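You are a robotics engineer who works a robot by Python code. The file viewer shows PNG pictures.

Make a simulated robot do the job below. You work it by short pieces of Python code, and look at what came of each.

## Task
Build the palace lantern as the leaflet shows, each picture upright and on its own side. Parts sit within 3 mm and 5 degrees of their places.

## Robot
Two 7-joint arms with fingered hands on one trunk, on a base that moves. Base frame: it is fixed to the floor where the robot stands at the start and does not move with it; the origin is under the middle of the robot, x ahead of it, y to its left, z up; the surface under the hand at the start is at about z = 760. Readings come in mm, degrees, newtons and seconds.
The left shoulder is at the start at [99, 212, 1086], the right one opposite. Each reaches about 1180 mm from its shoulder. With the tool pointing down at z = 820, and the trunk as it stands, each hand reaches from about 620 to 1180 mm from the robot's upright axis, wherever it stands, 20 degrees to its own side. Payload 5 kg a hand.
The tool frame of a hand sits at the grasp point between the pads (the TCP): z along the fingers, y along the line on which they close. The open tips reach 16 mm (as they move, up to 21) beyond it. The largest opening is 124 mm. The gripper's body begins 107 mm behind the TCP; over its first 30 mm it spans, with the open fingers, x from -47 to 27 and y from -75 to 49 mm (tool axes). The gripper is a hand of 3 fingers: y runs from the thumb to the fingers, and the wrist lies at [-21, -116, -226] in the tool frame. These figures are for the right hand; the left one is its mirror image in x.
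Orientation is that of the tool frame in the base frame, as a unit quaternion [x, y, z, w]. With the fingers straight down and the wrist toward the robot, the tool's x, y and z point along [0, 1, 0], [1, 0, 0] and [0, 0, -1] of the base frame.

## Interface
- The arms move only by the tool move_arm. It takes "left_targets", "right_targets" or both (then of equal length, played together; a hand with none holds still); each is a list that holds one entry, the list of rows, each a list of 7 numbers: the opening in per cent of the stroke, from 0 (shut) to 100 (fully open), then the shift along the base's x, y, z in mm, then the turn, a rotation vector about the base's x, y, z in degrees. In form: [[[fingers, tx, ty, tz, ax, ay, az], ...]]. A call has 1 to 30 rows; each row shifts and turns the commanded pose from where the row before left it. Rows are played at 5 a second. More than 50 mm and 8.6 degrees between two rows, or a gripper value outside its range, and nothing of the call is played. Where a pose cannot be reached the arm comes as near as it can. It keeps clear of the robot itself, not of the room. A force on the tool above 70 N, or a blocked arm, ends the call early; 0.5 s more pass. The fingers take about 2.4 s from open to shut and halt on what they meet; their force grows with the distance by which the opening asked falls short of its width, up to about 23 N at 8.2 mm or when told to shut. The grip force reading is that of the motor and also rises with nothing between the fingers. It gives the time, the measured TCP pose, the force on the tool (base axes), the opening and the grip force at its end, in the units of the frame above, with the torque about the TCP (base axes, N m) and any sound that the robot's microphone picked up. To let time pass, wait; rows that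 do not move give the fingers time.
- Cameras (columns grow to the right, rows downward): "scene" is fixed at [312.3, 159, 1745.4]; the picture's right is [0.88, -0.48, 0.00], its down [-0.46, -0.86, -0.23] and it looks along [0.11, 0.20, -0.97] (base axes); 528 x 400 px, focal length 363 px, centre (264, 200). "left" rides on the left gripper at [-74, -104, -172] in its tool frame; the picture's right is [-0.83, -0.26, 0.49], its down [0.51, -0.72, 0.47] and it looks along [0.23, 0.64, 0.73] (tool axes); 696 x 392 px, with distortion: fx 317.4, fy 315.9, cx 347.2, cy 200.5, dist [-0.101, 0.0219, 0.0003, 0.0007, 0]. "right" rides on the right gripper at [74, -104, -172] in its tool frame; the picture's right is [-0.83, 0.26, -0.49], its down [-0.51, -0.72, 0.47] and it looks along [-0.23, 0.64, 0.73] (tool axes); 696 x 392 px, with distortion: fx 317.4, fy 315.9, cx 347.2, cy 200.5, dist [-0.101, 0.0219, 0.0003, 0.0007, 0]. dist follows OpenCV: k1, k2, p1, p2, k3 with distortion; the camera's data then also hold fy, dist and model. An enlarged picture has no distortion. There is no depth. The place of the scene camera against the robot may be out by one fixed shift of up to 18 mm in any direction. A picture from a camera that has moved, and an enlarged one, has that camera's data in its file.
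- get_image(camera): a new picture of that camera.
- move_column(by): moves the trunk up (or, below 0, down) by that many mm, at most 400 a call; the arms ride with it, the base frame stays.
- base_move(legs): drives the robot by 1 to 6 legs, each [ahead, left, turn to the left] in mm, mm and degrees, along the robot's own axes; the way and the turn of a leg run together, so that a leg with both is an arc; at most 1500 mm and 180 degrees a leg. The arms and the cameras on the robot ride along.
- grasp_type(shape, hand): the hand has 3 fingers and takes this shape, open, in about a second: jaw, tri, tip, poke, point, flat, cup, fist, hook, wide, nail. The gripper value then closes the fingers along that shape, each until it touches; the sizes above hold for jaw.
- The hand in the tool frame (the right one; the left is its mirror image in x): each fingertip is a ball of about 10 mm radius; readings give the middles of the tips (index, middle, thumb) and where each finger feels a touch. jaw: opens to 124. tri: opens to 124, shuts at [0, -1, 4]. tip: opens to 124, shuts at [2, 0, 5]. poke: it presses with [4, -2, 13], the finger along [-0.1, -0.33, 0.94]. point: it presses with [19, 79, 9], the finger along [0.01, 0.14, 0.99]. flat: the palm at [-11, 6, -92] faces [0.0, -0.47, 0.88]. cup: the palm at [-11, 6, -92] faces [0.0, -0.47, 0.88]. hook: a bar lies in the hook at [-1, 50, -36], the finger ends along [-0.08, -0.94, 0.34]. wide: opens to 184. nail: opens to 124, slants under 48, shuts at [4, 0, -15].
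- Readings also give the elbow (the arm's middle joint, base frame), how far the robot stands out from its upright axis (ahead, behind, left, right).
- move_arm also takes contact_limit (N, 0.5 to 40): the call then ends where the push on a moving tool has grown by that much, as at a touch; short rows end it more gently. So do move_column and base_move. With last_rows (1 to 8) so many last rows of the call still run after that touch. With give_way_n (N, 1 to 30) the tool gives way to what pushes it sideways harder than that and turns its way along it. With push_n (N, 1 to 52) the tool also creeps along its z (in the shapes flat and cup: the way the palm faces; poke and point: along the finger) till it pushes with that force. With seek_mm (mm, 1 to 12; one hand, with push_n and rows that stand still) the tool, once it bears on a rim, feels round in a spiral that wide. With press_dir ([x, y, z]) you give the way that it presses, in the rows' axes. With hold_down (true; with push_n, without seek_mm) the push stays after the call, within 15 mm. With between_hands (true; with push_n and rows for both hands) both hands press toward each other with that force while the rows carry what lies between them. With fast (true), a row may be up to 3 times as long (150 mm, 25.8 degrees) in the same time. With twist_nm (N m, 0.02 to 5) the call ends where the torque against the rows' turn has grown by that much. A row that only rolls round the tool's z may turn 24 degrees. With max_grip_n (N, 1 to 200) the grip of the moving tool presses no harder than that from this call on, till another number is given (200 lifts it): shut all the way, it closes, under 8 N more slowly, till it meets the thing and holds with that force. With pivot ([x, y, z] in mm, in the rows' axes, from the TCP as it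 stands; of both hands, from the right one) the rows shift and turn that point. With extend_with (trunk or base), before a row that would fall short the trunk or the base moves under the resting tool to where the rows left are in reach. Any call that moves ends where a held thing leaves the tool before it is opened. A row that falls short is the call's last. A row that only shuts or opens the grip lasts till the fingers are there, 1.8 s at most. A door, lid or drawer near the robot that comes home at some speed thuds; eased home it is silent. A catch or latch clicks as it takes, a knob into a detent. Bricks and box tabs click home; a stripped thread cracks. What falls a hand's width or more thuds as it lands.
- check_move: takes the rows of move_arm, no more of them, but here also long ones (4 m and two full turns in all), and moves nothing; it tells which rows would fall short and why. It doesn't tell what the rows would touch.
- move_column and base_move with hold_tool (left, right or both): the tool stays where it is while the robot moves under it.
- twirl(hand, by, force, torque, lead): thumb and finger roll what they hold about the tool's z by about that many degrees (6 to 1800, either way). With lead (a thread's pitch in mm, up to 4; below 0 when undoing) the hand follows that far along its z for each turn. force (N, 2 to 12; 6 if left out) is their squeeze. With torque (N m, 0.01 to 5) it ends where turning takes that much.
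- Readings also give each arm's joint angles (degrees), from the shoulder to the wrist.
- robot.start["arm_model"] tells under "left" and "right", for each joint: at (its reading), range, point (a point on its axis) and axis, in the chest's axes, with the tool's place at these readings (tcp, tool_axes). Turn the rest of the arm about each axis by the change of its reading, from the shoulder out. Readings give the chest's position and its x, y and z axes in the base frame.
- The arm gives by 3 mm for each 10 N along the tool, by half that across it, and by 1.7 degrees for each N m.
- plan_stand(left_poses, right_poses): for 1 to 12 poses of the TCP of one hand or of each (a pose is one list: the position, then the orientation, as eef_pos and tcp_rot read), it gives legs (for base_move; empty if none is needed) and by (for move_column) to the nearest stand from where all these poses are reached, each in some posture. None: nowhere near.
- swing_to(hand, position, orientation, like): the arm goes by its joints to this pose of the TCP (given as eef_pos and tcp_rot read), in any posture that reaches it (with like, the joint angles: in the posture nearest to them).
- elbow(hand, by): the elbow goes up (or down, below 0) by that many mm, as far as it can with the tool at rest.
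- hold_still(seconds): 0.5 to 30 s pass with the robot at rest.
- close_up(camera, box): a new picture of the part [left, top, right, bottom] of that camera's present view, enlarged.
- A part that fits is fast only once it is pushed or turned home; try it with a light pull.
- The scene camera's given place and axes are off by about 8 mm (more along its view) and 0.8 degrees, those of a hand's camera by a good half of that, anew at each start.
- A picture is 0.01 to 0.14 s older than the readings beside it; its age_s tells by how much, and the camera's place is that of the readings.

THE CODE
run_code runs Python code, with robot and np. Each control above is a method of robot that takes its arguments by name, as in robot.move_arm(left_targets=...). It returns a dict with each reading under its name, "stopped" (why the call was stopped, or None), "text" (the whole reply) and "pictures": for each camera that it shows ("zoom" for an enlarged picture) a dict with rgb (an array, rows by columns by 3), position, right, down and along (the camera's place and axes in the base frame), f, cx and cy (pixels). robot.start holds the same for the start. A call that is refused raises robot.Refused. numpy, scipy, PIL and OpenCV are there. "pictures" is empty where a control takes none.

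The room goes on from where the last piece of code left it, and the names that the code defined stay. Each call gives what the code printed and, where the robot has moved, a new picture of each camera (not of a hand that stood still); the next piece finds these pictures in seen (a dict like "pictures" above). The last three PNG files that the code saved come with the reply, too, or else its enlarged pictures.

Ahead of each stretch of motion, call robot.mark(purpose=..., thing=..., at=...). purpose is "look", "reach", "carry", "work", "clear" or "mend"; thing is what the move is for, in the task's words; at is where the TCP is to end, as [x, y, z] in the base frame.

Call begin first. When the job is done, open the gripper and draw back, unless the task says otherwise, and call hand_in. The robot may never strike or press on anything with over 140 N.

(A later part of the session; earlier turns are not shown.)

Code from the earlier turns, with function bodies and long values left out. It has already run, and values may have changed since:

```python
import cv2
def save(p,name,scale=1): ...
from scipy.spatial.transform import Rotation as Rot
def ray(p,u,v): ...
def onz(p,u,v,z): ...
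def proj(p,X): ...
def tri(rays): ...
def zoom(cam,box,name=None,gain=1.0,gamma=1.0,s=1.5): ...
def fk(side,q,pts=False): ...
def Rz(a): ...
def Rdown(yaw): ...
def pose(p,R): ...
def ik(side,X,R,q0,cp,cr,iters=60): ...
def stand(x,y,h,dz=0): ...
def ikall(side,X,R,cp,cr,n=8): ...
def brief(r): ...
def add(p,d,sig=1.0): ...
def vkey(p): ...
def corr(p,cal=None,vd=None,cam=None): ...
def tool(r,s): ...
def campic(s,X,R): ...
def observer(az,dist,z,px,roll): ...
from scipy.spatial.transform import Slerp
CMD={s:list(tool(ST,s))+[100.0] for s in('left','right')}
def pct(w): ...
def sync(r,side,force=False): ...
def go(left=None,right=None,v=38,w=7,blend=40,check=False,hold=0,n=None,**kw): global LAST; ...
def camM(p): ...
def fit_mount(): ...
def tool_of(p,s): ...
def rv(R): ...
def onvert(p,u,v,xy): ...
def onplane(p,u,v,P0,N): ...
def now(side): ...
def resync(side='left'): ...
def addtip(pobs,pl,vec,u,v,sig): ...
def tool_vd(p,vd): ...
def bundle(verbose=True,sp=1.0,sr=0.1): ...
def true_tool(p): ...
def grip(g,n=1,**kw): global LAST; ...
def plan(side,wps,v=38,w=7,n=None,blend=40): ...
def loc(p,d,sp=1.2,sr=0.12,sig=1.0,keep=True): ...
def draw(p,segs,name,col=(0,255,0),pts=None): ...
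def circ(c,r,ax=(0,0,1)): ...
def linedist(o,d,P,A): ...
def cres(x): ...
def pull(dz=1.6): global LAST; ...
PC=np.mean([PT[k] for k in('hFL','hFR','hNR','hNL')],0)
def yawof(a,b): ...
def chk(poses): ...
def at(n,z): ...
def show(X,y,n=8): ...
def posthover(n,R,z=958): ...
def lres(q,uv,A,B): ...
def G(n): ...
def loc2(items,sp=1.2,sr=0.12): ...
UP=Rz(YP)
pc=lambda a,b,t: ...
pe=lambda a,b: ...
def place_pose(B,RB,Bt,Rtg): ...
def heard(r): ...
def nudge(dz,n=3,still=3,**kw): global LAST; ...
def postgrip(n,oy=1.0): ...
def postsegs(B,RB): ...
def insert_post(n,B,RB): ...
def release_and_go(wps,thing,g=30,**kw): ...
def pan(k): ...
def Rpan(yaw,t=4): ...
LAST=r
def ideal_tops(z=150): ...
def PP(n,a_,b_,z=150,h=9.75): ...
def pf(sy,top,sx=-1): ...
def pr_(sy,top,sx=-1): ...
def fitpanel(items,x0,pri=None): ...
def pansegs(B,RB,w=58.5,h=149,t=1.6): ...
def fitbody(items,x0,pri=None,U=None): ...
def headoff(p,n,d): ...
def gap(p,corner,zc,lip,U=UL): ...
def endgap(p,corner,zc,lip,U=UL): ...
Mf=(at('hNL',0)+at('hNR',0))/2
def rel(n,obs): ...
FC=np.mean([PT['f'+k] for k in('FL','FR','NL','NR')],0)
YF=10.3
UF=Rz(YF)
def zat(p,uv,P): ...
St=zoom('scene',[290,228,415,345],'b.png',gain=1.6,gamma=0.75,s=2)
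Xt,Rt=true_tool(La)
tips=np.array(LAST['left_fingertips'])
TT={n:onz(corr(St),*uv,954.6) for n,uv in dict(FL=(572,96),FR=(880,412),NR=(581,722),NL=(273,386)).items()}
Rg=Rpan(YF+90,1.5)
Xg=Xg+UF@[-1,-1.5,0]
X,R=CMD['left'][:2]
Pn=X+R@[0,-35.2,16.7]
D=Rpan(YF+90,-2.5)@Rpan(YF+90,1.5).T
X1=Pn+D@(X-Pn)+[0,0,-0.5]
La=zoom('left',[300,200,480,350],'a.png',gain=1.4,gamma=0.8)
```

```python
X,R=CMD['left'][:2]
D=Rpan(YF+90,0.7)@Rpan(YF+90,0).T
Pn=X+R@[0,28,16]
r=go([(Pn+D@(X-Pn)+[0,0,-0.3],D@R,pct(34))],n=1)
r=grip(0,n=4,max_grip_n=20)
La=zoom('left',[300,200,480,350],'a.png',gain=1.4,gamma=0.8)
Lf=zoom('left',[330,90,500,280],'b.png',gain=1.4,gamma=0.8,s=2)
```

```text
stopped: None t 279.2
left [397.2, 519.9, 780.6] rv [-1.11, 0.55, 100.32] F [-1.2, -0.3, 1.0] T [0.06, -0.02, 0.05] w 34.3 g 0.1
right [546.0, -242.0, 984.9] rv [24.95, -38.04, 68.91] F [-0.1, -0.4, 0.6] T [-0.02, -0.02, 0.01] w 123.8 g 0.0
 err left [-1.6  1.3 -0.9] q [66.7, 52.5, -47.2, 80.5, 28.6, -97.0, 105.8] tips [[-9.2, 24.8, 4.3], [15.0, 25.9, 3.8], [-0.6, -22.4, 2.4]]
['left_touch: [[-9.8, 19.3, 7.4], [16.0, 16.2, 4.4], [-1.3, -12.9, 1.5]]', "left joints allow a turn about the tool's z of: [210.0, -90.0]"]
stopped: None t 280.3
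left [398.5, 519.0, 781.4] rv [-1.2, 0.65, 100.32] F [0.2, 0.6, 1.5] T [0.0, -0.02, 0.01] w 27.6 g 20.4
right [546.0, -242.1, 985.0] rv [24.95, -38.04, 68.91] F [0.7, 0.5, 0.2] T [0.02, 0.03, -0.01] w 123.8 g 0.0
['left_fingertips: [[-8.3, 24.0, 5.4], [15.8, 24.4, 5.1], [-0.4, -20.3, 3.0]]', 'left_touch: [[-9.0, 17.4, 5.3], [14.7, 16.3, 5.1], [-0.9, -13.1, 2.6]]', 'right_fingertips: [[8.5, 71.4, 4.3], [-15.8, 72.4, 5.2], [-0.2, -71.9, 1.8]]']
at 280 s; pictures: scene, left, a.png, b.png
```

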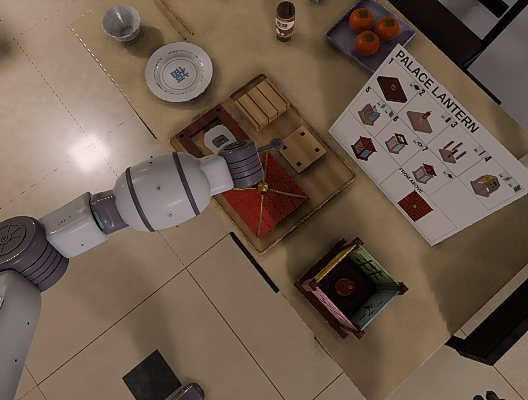

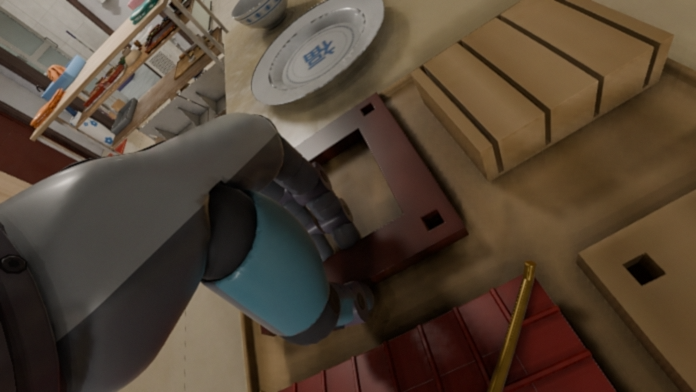

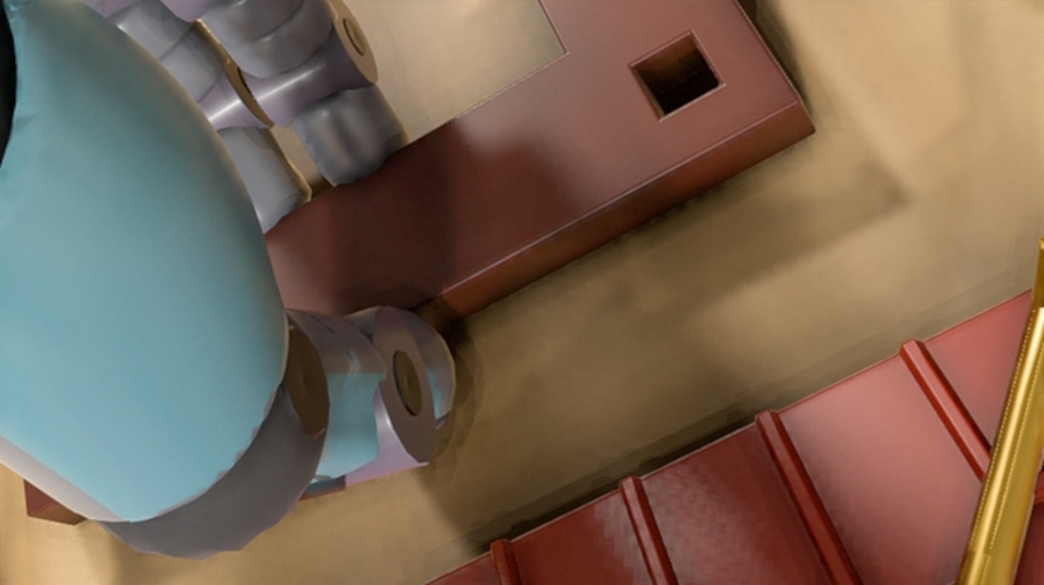

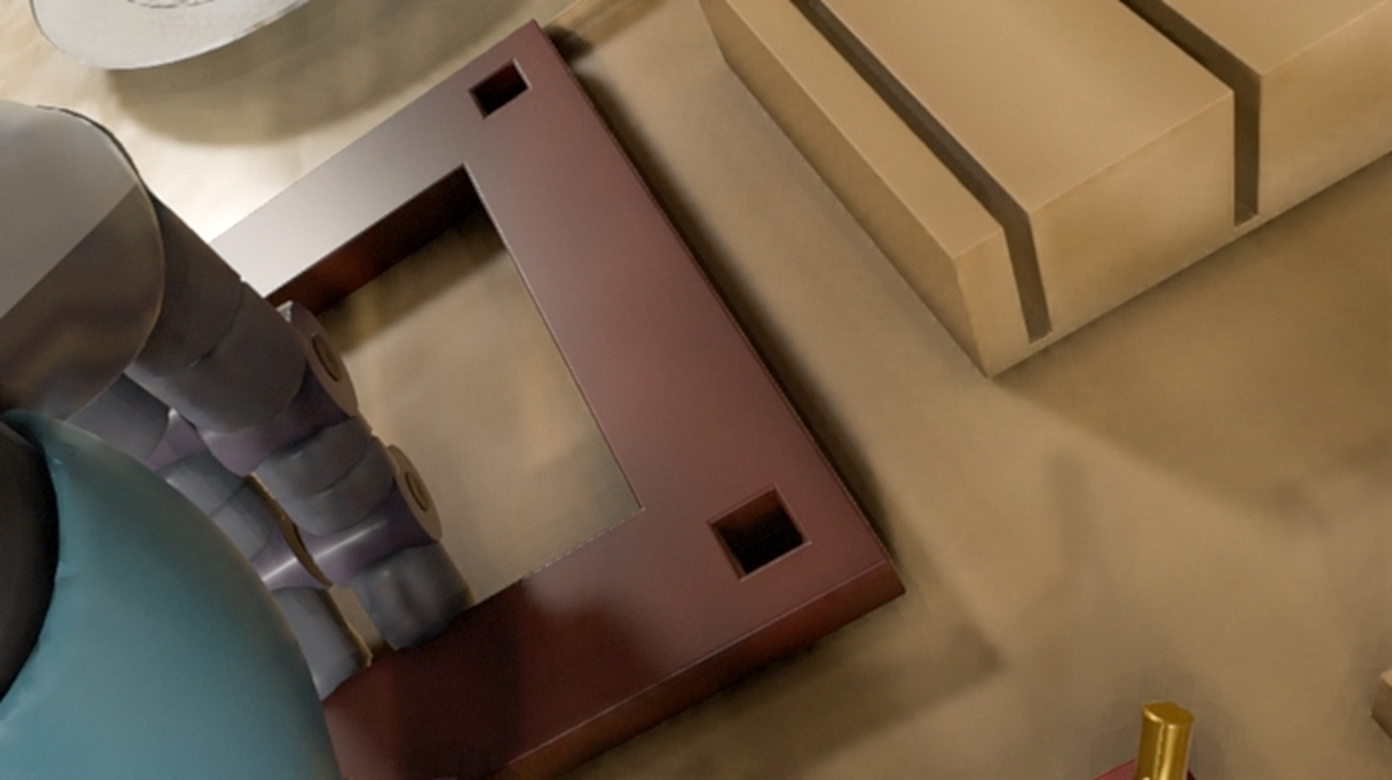

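```python
X,R=CMD['left'][:2]
R1=Rpan(YF+90,3)
robot.mark(purpose='carry',thing='top frame',at=[float(Mf[0]),float(Mf[1]),950.0])
r=go([(X+UF@[0,-1,30],R1,0)],v=6,w=1.2,hold=3)
Lf=zoom('left',[330,90,500,280],'b.png',gain=1.4,gamma=0.8,s=2)
Rb=zoom('right',[110,100,210,180],'c.png',gain=1.2,gamma=0.8)
```

```text
stopped: None t 282.6
left [398.1, 518.4, 811.1] rv [2.68, -1.94, 100.3] F [0.1, -0.2, -1.8] T [-0.12, -0.03, 0.0] w 27.4 g 20.3
right [546.1, -241.8, 984.9] rv [24.95, -38.04, 68.91] F [0.1, 0.4, 0.5] T [0.02, -0.02, -0.01] w 123.8 g 0.1
 err left [-0.9  0.8 -0.4] q [68.3, 52.8, -47.9, 83.0, 25.9, -101.3, 105.7] tips [[-8.3, 24.0, 5.4], [15.8, 24.4, 5.1], [-0.4, -20.3, 3.0]]
['left_mean force: [-0.16, 0.03, -2.13]', 'left_touch: [[-8.7, 17.6, 5.3], [15.9, 17.5, 4.7], [-1.2, -12.4, 2.5]]', "left joints allow a turn about the tool's z of: [250.0, -80.0]"]
at 283 s; pictures: scene, left, b.png, c.png
```

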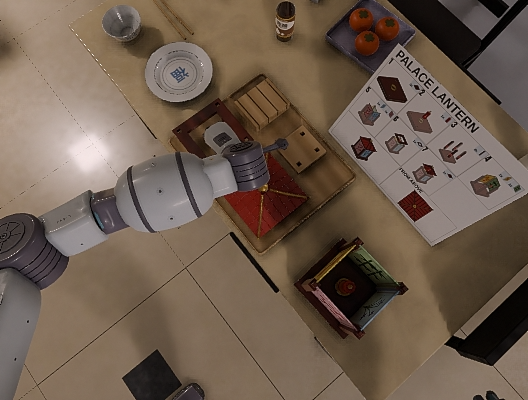

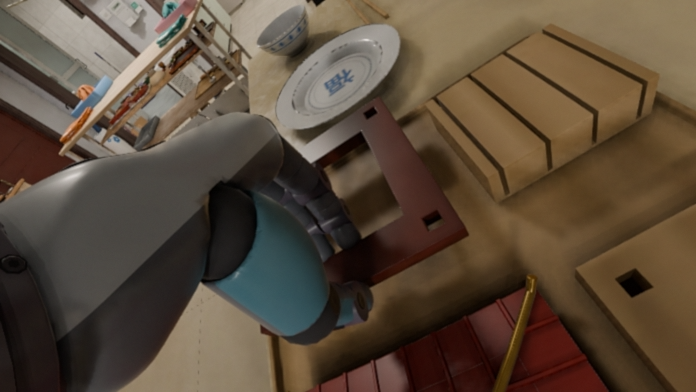

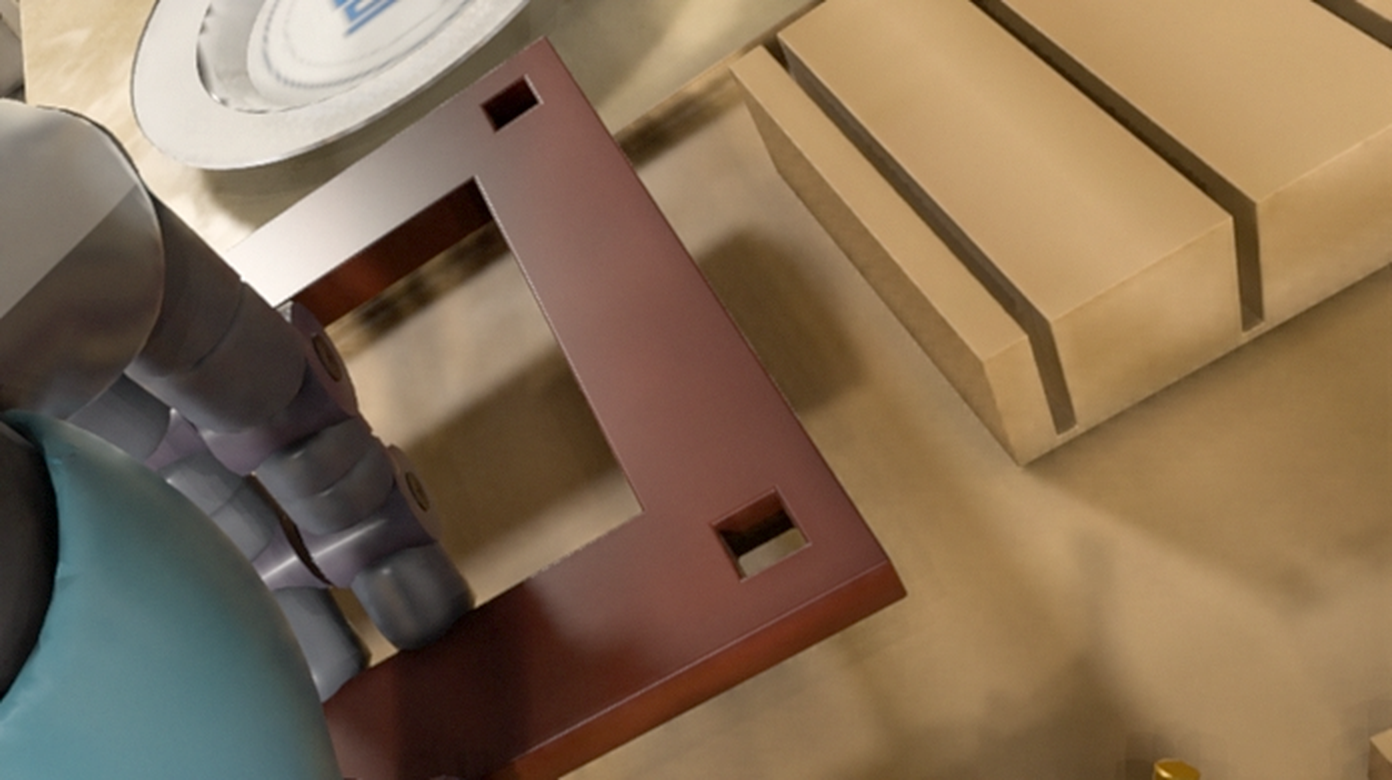

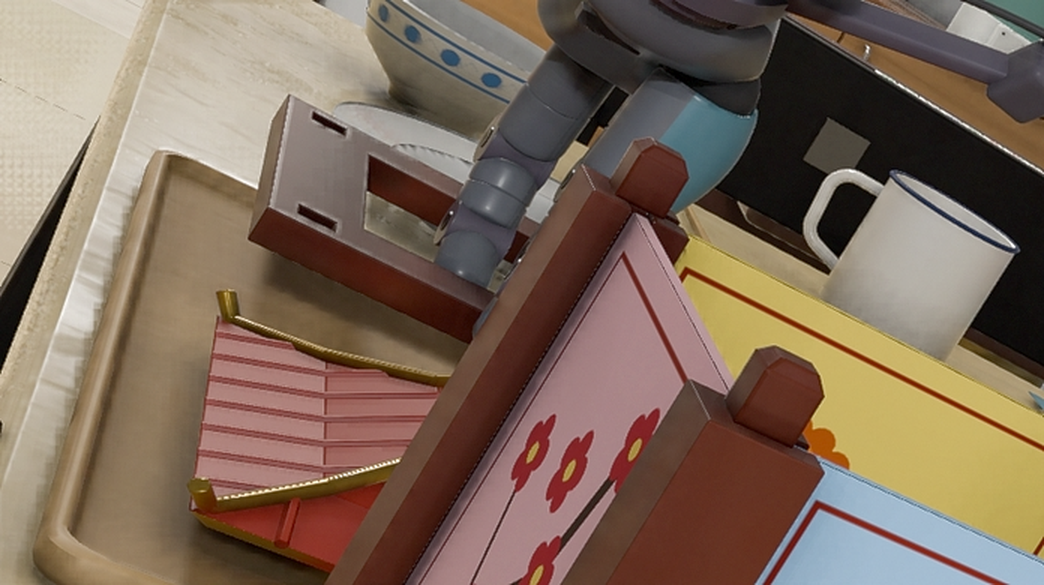

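```python
Lf0=Lf
r=robot.hold_still(seconds=1.5); print(r['left_mean force'],r['left_touch'],r['left_fingertips'],r['left_grip_force'])
Lf=zoom('left',[330,90,500,280],'b.png',gain=1.4,gamma=0.8,s=2)
def shift(p,q,u,v,h=40):
    g=lambda a:cv2.cvtColor(a['rgb'],cv2.COLOR_RGB2GRAY).astype(np.float32)
    A=g(p)[v-h:v+h,u-h:u+h]; Bq=g(q)[max(v-h-20,0):v+h+20,u-h-20:u+h+20]
    m=cv2.matchTemplate(Bq,A,cv2.TM_CCOEFF_NORMED); _,s,_,l=cv2.minMaxLoc(m); return l[0]-20,l[1]-20,round(s,2)
print(shift(Lf0,Lf,512,103),shift(Lf0,Lf,760,533))
```

```text
[0.12, -0.11, -1.84] [[-7.5, 17.6, 5.3], [14.4, 17.7, 5.1], [-0.1, -13.8, 2.8]] [[-8.3, 24.0, 5.4], [15.0, 25.1, 4.5], [0.2, -21.7, 3.2]] 20.0
(6, 0, 0.99) (1, 3, 0.99)
at 284 s; pictures: scene, b.png
```

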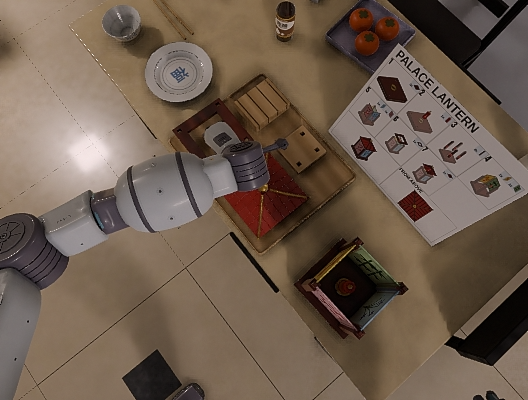

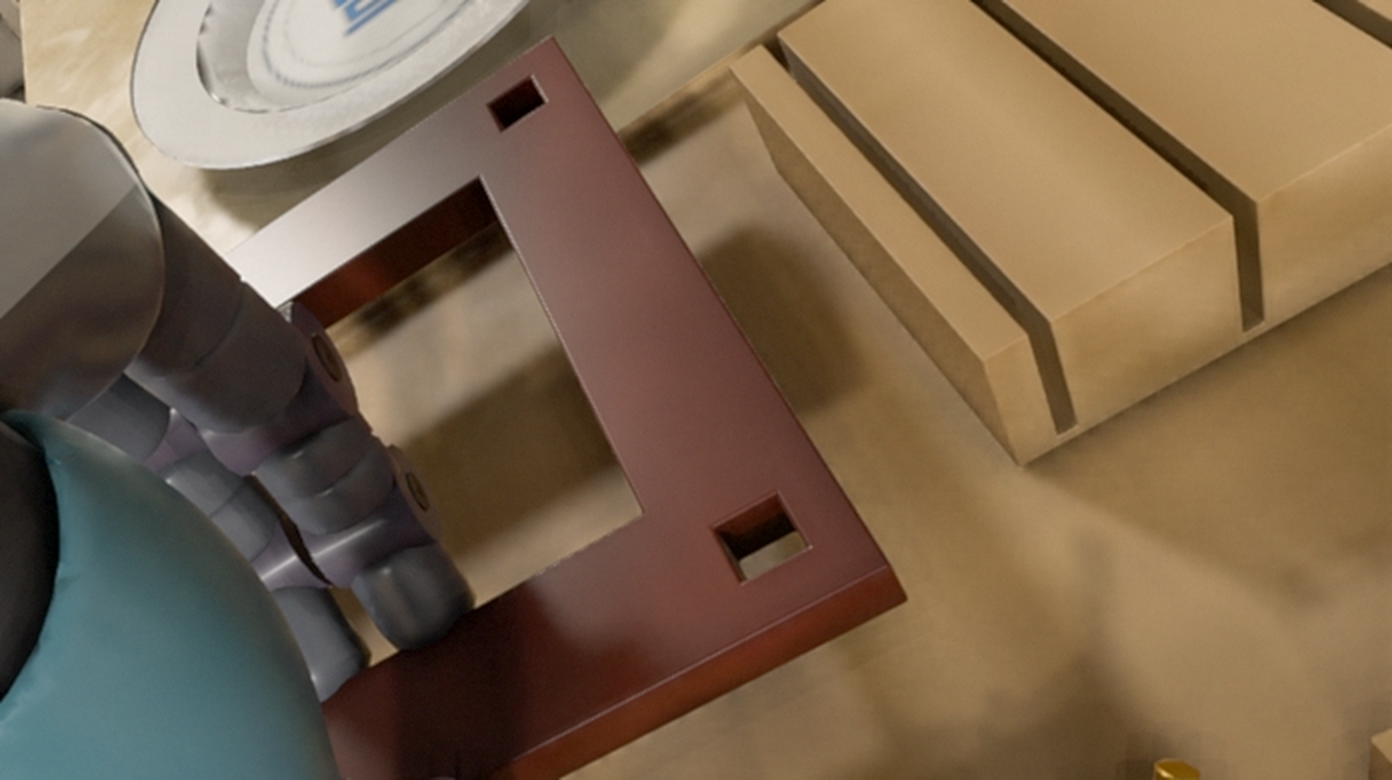

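```python
def fr_items(p,fo,fh,fi,ni,nh,no,nb):
    # body axes: x away from the thumb, y to the hand's left; origin at the top face's centre
    return [(p,[80,-80,0],fo),(p,[65,-65,0],fh),(p,[50,-50,0],fi),(p,[-50,-50,0],ni),(p,[-65,-65,0],nh),(p,[-80,-80,0],no),(p,[-80,-80,-12],nb)]
U9=Rz(YF+90); x0=np.r_[FC+[0,0,30],0,0,0]
B0,RB0,_=fitbody(fr_items(Lf0,(545,37),(512,103),(474,177),(643,510),(760,533),(889,560),(907,595)),x0,U=U9)
B1,RB1,_=fitbody(fr_items(Lf,(552,37),(518,103),(480,176),(643,513),(762,536),(888,565),(907,600)),x0,U=U9)
Xt,Rt=true_tool(Lf); print(Rt.T@(B1-Xt))
```

```text
fit [385.96, 585.57, 810.41, 2.28, -2.49, -0.04] 
 sd [0.16, 0.6, 0.9, 0.59, 0.28, 0.09] 
 res [1.3, -1.6, -1.0, 1.7, 0.1, 0.4, -0.3, -0.5, -0.6, 0.5, 2.7, 0.8, -1.1, -1.5]
fit [386.41, 585.91, 810.02, 2.35, -2.3, -0.68] 
 sd [0.17, 0.6, 0.97, 0.68, 0.29, 0.1] 
 res [1.4, -1.9, -0.7, 1.4, -0.5, 0.9, 0.5, -1.4, -2.2, 1.0, 3.8, 0.9, -0.9, -1.4]
[-1.5 68.4  4.6]
at 284 s; pictures: none, as the robot has not moved
```

```python
X,R=CMD['left'][:2]
RBe=U9@Rot.from_rotvec([1.0,-2.3,-0.6],degrees=True).as_matrix()
Xp,Rp=place_pose(B1,RBe,[PC[0],PC[1],980],UP)
print(Xp,rv(Rp))
mid=lambda f: Slerp([0,1],Rot.from_matrix([R,Rp]))(f).as_matrix()
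W=[(X+[0,0,55],mid(0.03),0,20),(np.array([408,440,965.]),mid(0.3),0),(np.array([420,290,1008.]),mid(0.65),0),(Xp+[-3,60,26],mid(0.98),0),(Xp+[0,0,14],Rp,0,20),(Xp,Rp,0,7)]
robot.mark(purpose='carry',thing='top frame',at=[float(x) for x in Xp])
go(W,v=32,w=6,blend=22,check=True)
r=go(W,v=32,w=6,blend=22,hold=2)
Lf=zoom('left',[330,90,500,280],'b.png',gain=1.4,gamma=0.8,s=2)
Rb=zoom('right',[140,90,320,230],'c.png',gain=1.2,gamma=0.8,s=2)
```

```text
[427.9  53.  984.2] [-0.89, -0.82, 14.62]
25 every row is in reach
left fingertips at the last pose, as now bent (base frame): [[453.0, 51.0, 979.0], [448.0, 74.0, 979.0], [407.0, 48.0, 981.0]]
stopped: None t 289.6
left [426.9, 54.1, 983.2] rv [-0.57, -0.73, 14.79] F [-0.3, 0.0, -2.5] T [-0.05, 0.14, -0.01] w 28.1 g 20.2
right [546.2, -241.9, 984.9] rv [24.95, -38.04, 68.91] F [0.6, 0.1, -0.3] T [-0.02, -0.01, -0.02] w 123.8 g 0.1
 err left [-1.   1.1 -1. ] q [79.3, 42.8, -56.0, 122.8, 36.5, -95.0, 64.7] tips [[-8.3, 24.0, 5.4], [16.2, 24.1, 4.2], [0.2, -21.7, 3.2]]
['left_mean force: [0.23, 0.4, -2.19]', 'left_touch: [[-8.0, 16.6, 3.8], [15.3, 16.4, 4.4], [-0.6, -11.8, 3.0]]', "left joints allow a turn about the tool's z of: [240.0, -90.0]"]
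at 290 s; pictures: scene, left, b.png, c.png
```

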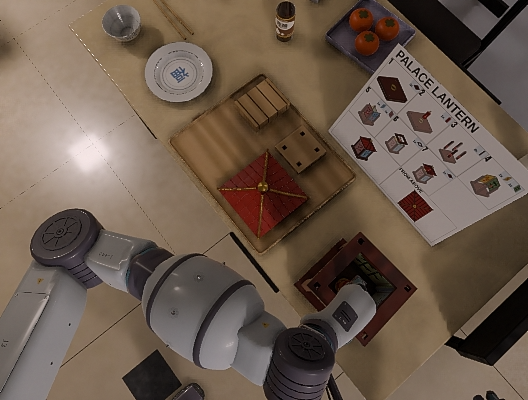

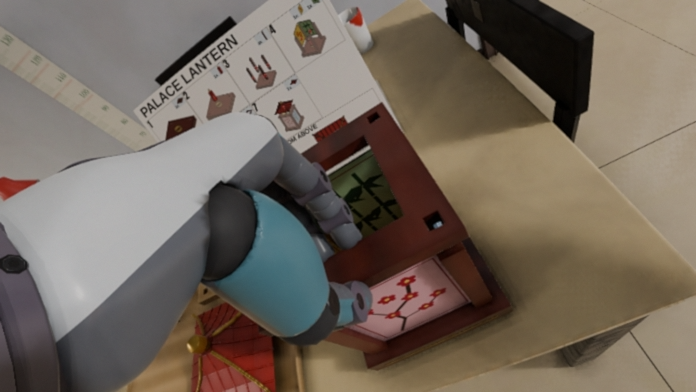

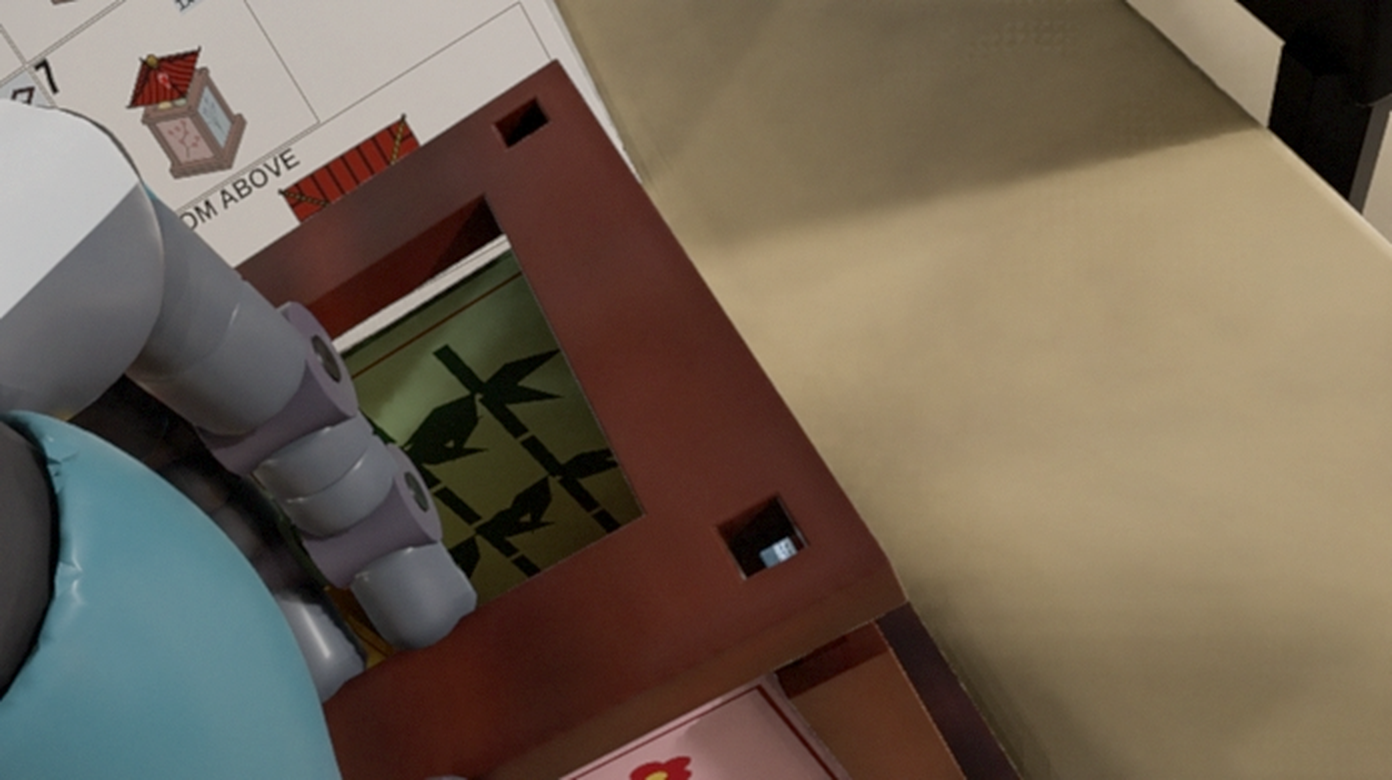

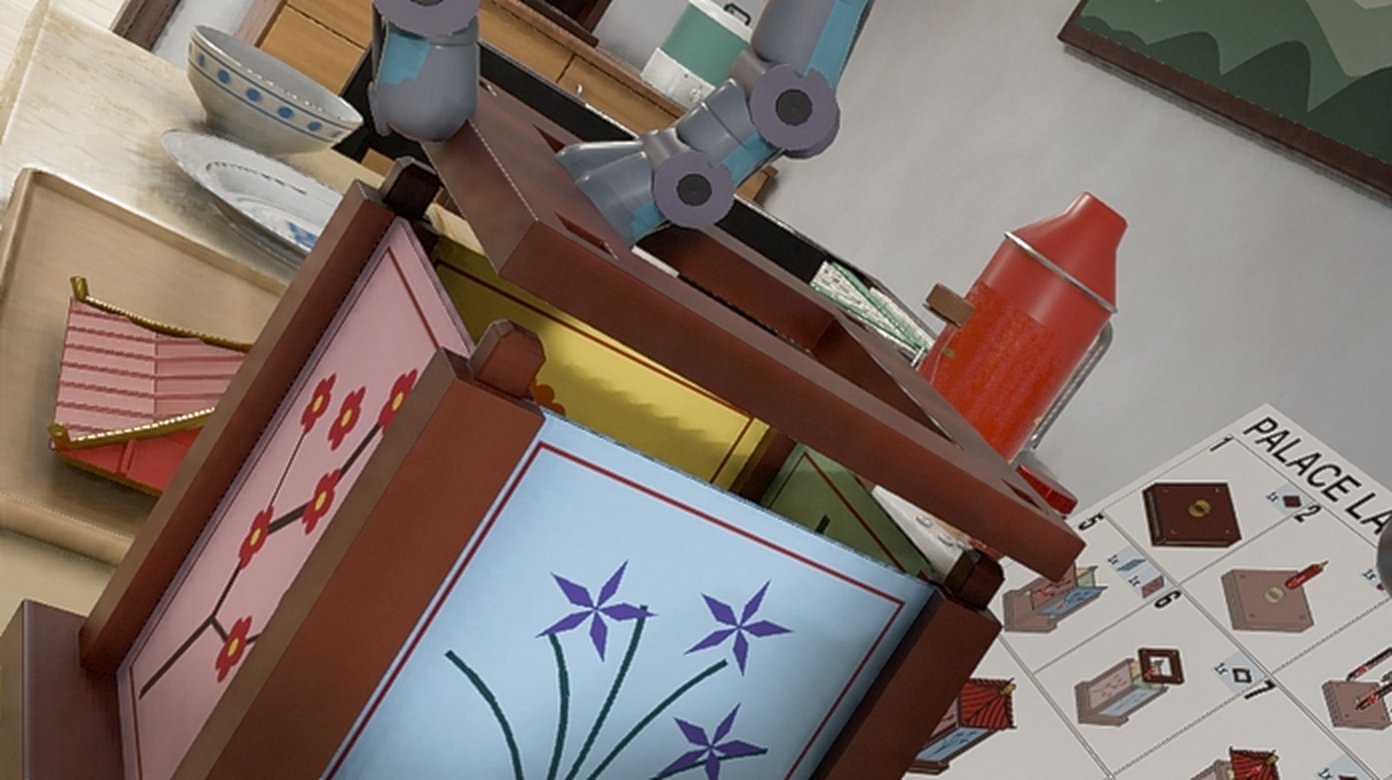

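```python
Sf=zoom('scene',[290,225,425,355],'a.png',gain=1.7,gamma=0.75,s=2)
Lc=zoom('left',[340,215,520,375],'b.png',gain=1.8,gamma=0.75,s=2)
Rc=zoom('right',[165,90,235,170],'c.png',gain=1.4,gamma=0.8,s=2)
```

```text
at 290 s; pictures: a.png, b.png, c.png
```

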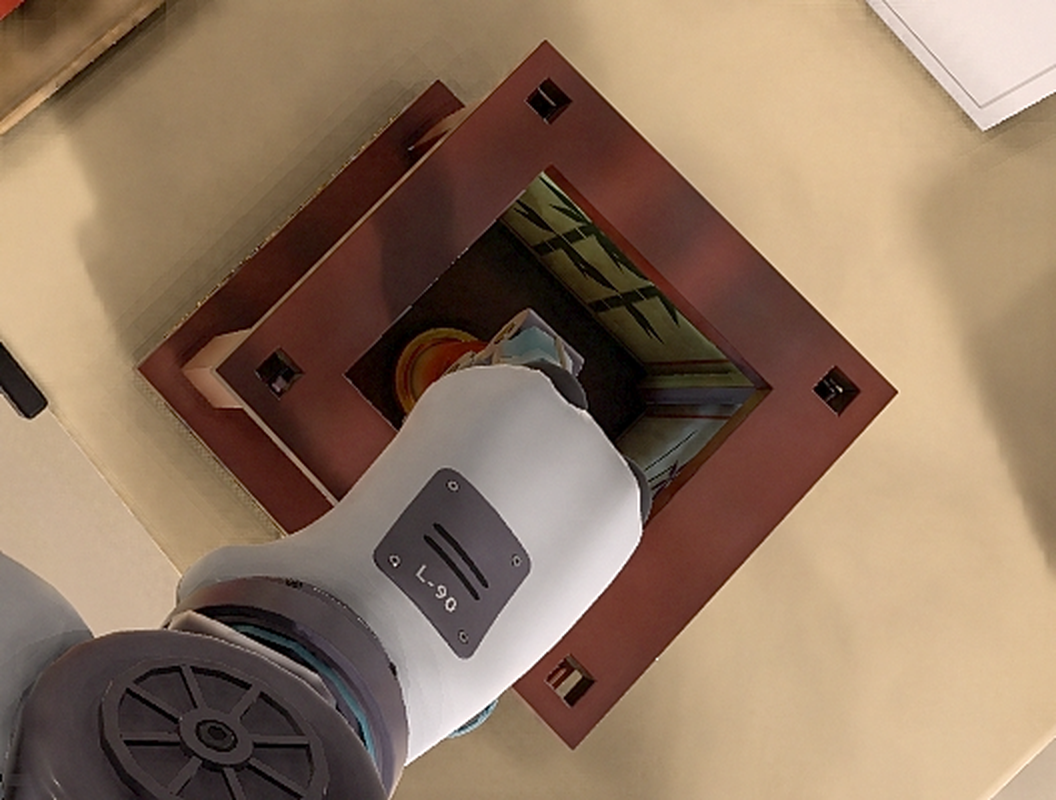

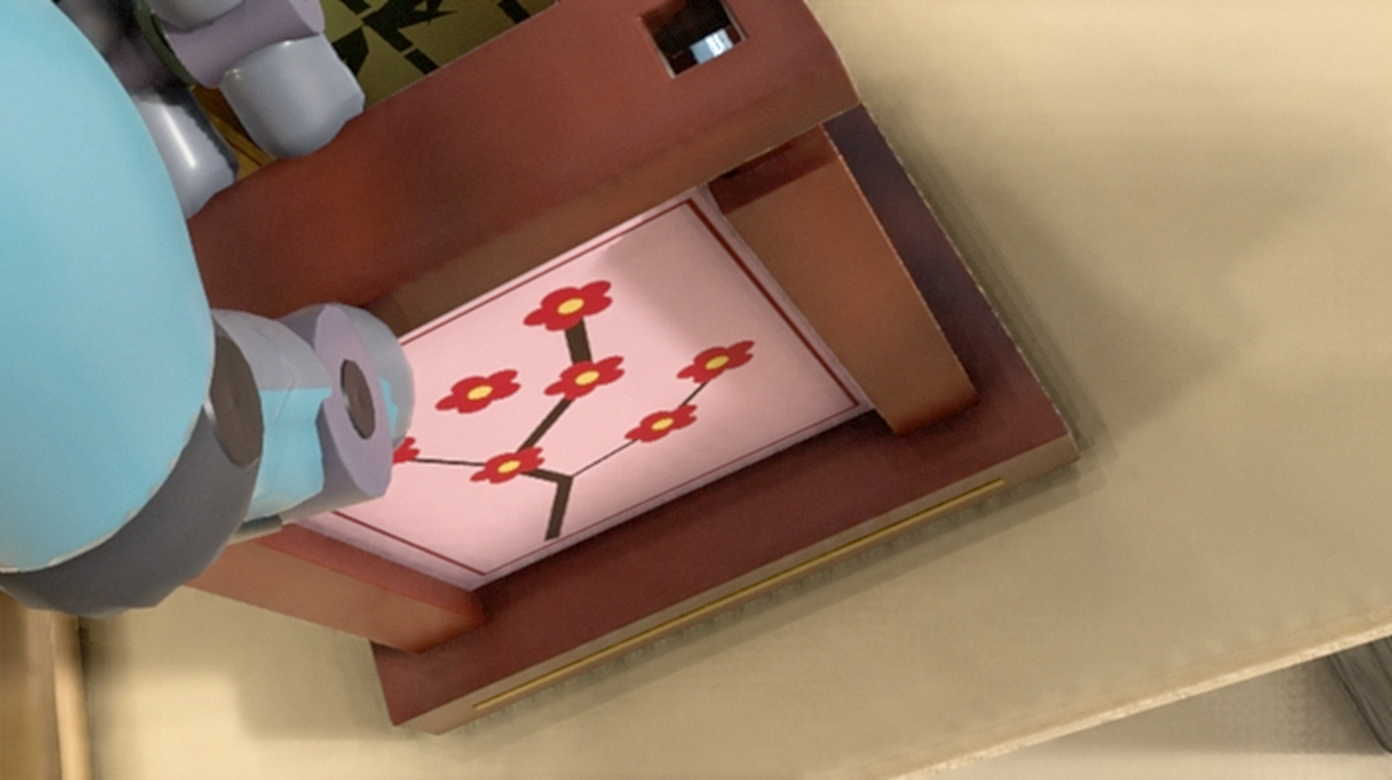

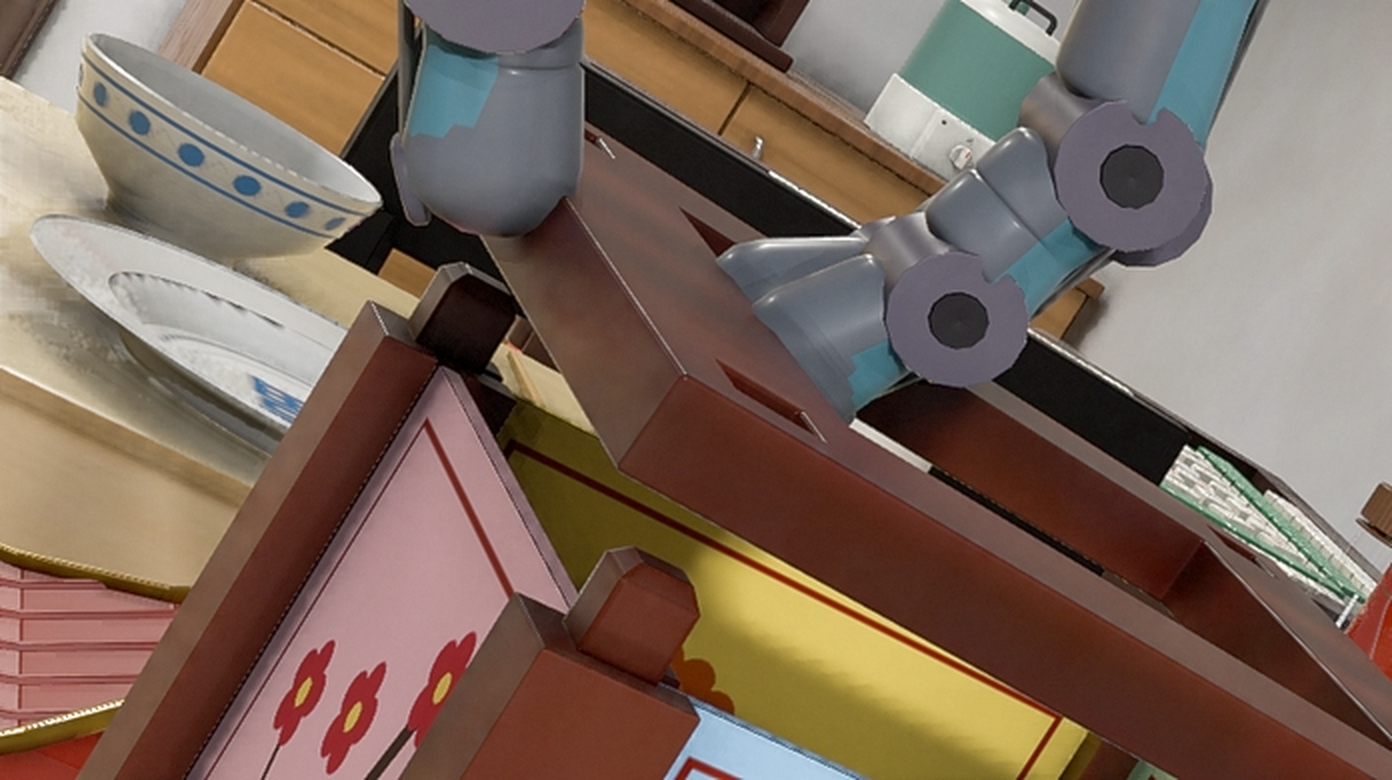

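```python
loc2([(St,at('h'+n,954.6),uv) for n,uv in dict(FL=(572,96),FR=(880,412),NR=(581,722),NL=(273,386)).items()],sp=2,sr=0.1)
fRb=[(PP('NR',-1,1),(441,347)),(PP('NR',-1,-1),(456,376)),(PP('NR',1,-1),(543,416)),(PP('NL',-1,1),(357,179)),(PP('NL',-1,-1),(367,197)),(PP('FR',1,-1),(1003,625))]
loc2([(Rb,P,uv) for P,uv in fRb])
loc2([(Lc,PP('NR',-1,1),(722,213)),(Lc,PP('NR',-1,-1),(838,152)),(Lc,PP('NR',-1,1,0),(900,436)),(Lc,PP('NR',-1,-1,0),(978,401)),(Lc,PP('NL',-1,-1,0),(484,623)),(Lc,PP('NL',-1,1,0),(415,654)),(Lc,'cNR',(1072,433)),(Lc,'cNL',(392,725))])
print(vkey(Lc)==vkey(Lf),vkey(Sf)==vkey(St),vkey(Rb)==vkey(Rc))
def sc_items(p,d):
    P={'oFL':[80,80,0],'oFR':[80,-80,0],'oNR':[-80,-80,0],'oNL':[-80,80,0],'hFL':[65,65,0],'hFR':[65,-65,0],'hNR':[-65,-65,0],'hNL':[-65,65,0],'iFL':[50,50,0],'iFR':[50,-50,0],'iNL':[-50,50,0],'iNR':[-50,-50,0],
       'bNR':[-80,-80,-12],'bFR':[80,-80,-12],'bNL':[-80,80,-12]}
    return [(p,P[k],uv) for k,uv in d.items()]
it=sc_items(Sf,dict(oFL=(546,39),oFR=(899,392),oNR=(574,750),hFL=(549,100),hFR=(837,389),hNR=(570,680),hNL=(280,373),iFL=(551,164),iFR=(773,388),iNL=(344,375)))
it+=sc_items(Rb,dict(oNR=(539,220),bNR=(502,275),oFR=(1084,545),bFR=(1057,583),iFL=(838,316)))
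it+=sc_items(Lf,dict(oFR=(556,58),hFR=(522,122),iFR=(484,194),iNR=(645,515),hNR=(763,536),bNR=(908,600)))
B2,RB2,_=fitbody(it,np.r_[PC[0],PC[1],978,0,0,0])
print(UP.T@(B2-PC)+[0,0,PC[2]])
for n,(a_,b_) in dict(FL=(65,65),FR=(65,-65),NR=(-65,-65),NL=(-65,65)).items(): print(n,(UP.T@(B2+RB2@[a_,b_,-12]-at('h'+n,954.6))).round(1))
```

```text
loc scene [-0.15, -0.14, -0.38, -0.03, -0.01, -0.02] res [-1.0, 0.6, 1.1, 1.4, 0.5, -1.7, -0.7, -0.4]
loc right [1.93, -0.96, -0.49, 0.04, -0.02, 0.02] res [-1.3, -2.4, -0.1, 1.3, 2.6, 1.8, -0.2, -1.8, 0.1, 0.8, -0.3, -0.4]
loc left [0.83, -0.17, -1.26, 0.03, 0.06, 0.02] res [0.2, -2.0, -0.1, 1.2, -0.1, 1.3, 1.8, 0.6, 0.6, -0.4, 2.4, -1.4, -5.8, -1.3, -2.2, 2.2]
True True True
fit [494.07, 69.82, 978.67, 1.84, 2.52, 0.83] 
 sd [0.11, 0.08, 0.23, 0.17, 0.11, 0.06] 
 res [0.0, -1.3, -0.7, -0.2, -3.1, 1.3, -0.8, 0.1, -2.1, 0.8, -1.6, -0.3, -1.6, -0.8, -0.6, -0.5, -1.8, -0.2, -0.8, -0.8, -5.8, 5.1, -3.0, -1.7, 1.2, 3.3, 1.5, 0.3, -1.4, -1.3, 1.9, -1.7, -0.1, 0.6, 0.1, -1.8, -0.3, -4.4, -1.9, -3.1, 1.4, -5.4]
[ -1.   -0.5 978.7]
FL [-2.6  0.7 11.4]
FR [-0.8  0.9  7.1]
NR [-0.5 -1.1 12.8]
NL [-2.3 -1.2 17. ]
at 290 s; pictures: none, as the robot has not moved
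```

```python
X1,R1=place_pose(B2,RB2,[PC[0],PC[1],975],UP)
X2=X1+[0,0,-5.2]
print(X1-CMD['left'][0])
r=go([(X1,R1,0,2.5),(X2,R1,0,2.5)],v=2.5,w=1,blend=1.5,hold=2,contact_limit=3)
Sf=zoom('scene',[290,225,425,355],'a.png',gain=1.7,gamma=0.75,s=2)
Lf=zoom('left',[330,90,500,280],'b.png',gain=1.6,gamma=0.75,s=2)
Rb=zoom('right',[140,90,320,230],'c.png',gain=1.4,gamma=0.8,s=2)
```

```text
[ 0.4  1.8 -6.7]
stopped: None t 291.8
left [428.2, 54.4, 971.2] rv [-2.27, -3.25, 13.64] F [0.2, -0.2, -1.8] T [0.0, 0.09, 0.0] w 28.2 g 19.7
right [546.2, -241.9, 984.9] rv [24.95, -38.04, 68.91] F [-0.3, 0.2, 0.6] T [0.01, 0.02, 0.01] w 123.8 g 0.2
 err left [-0.1 -0.4 -1.1] q [76.7, 44.6, -55.6, 123.7, 34.3, -90.0, 64.8] tips [[-8.3, 24.0, 5.4], [15.9, 24.5, 4.4], [0.2, -21.7, 3.2]]
['left_mean force: [-0.23, 0.0, -1.86]', 'left_touch: [[-8.0, 16.7, 4.3], [16.7, 17.3, 4.4], [0.0, -13.2, 3.3]]', "left joints allow a turn about the tool's z of: [240.0, -90.0]"]
at 292 s; pictures: scene, left, a.png, b.png, c.png
```

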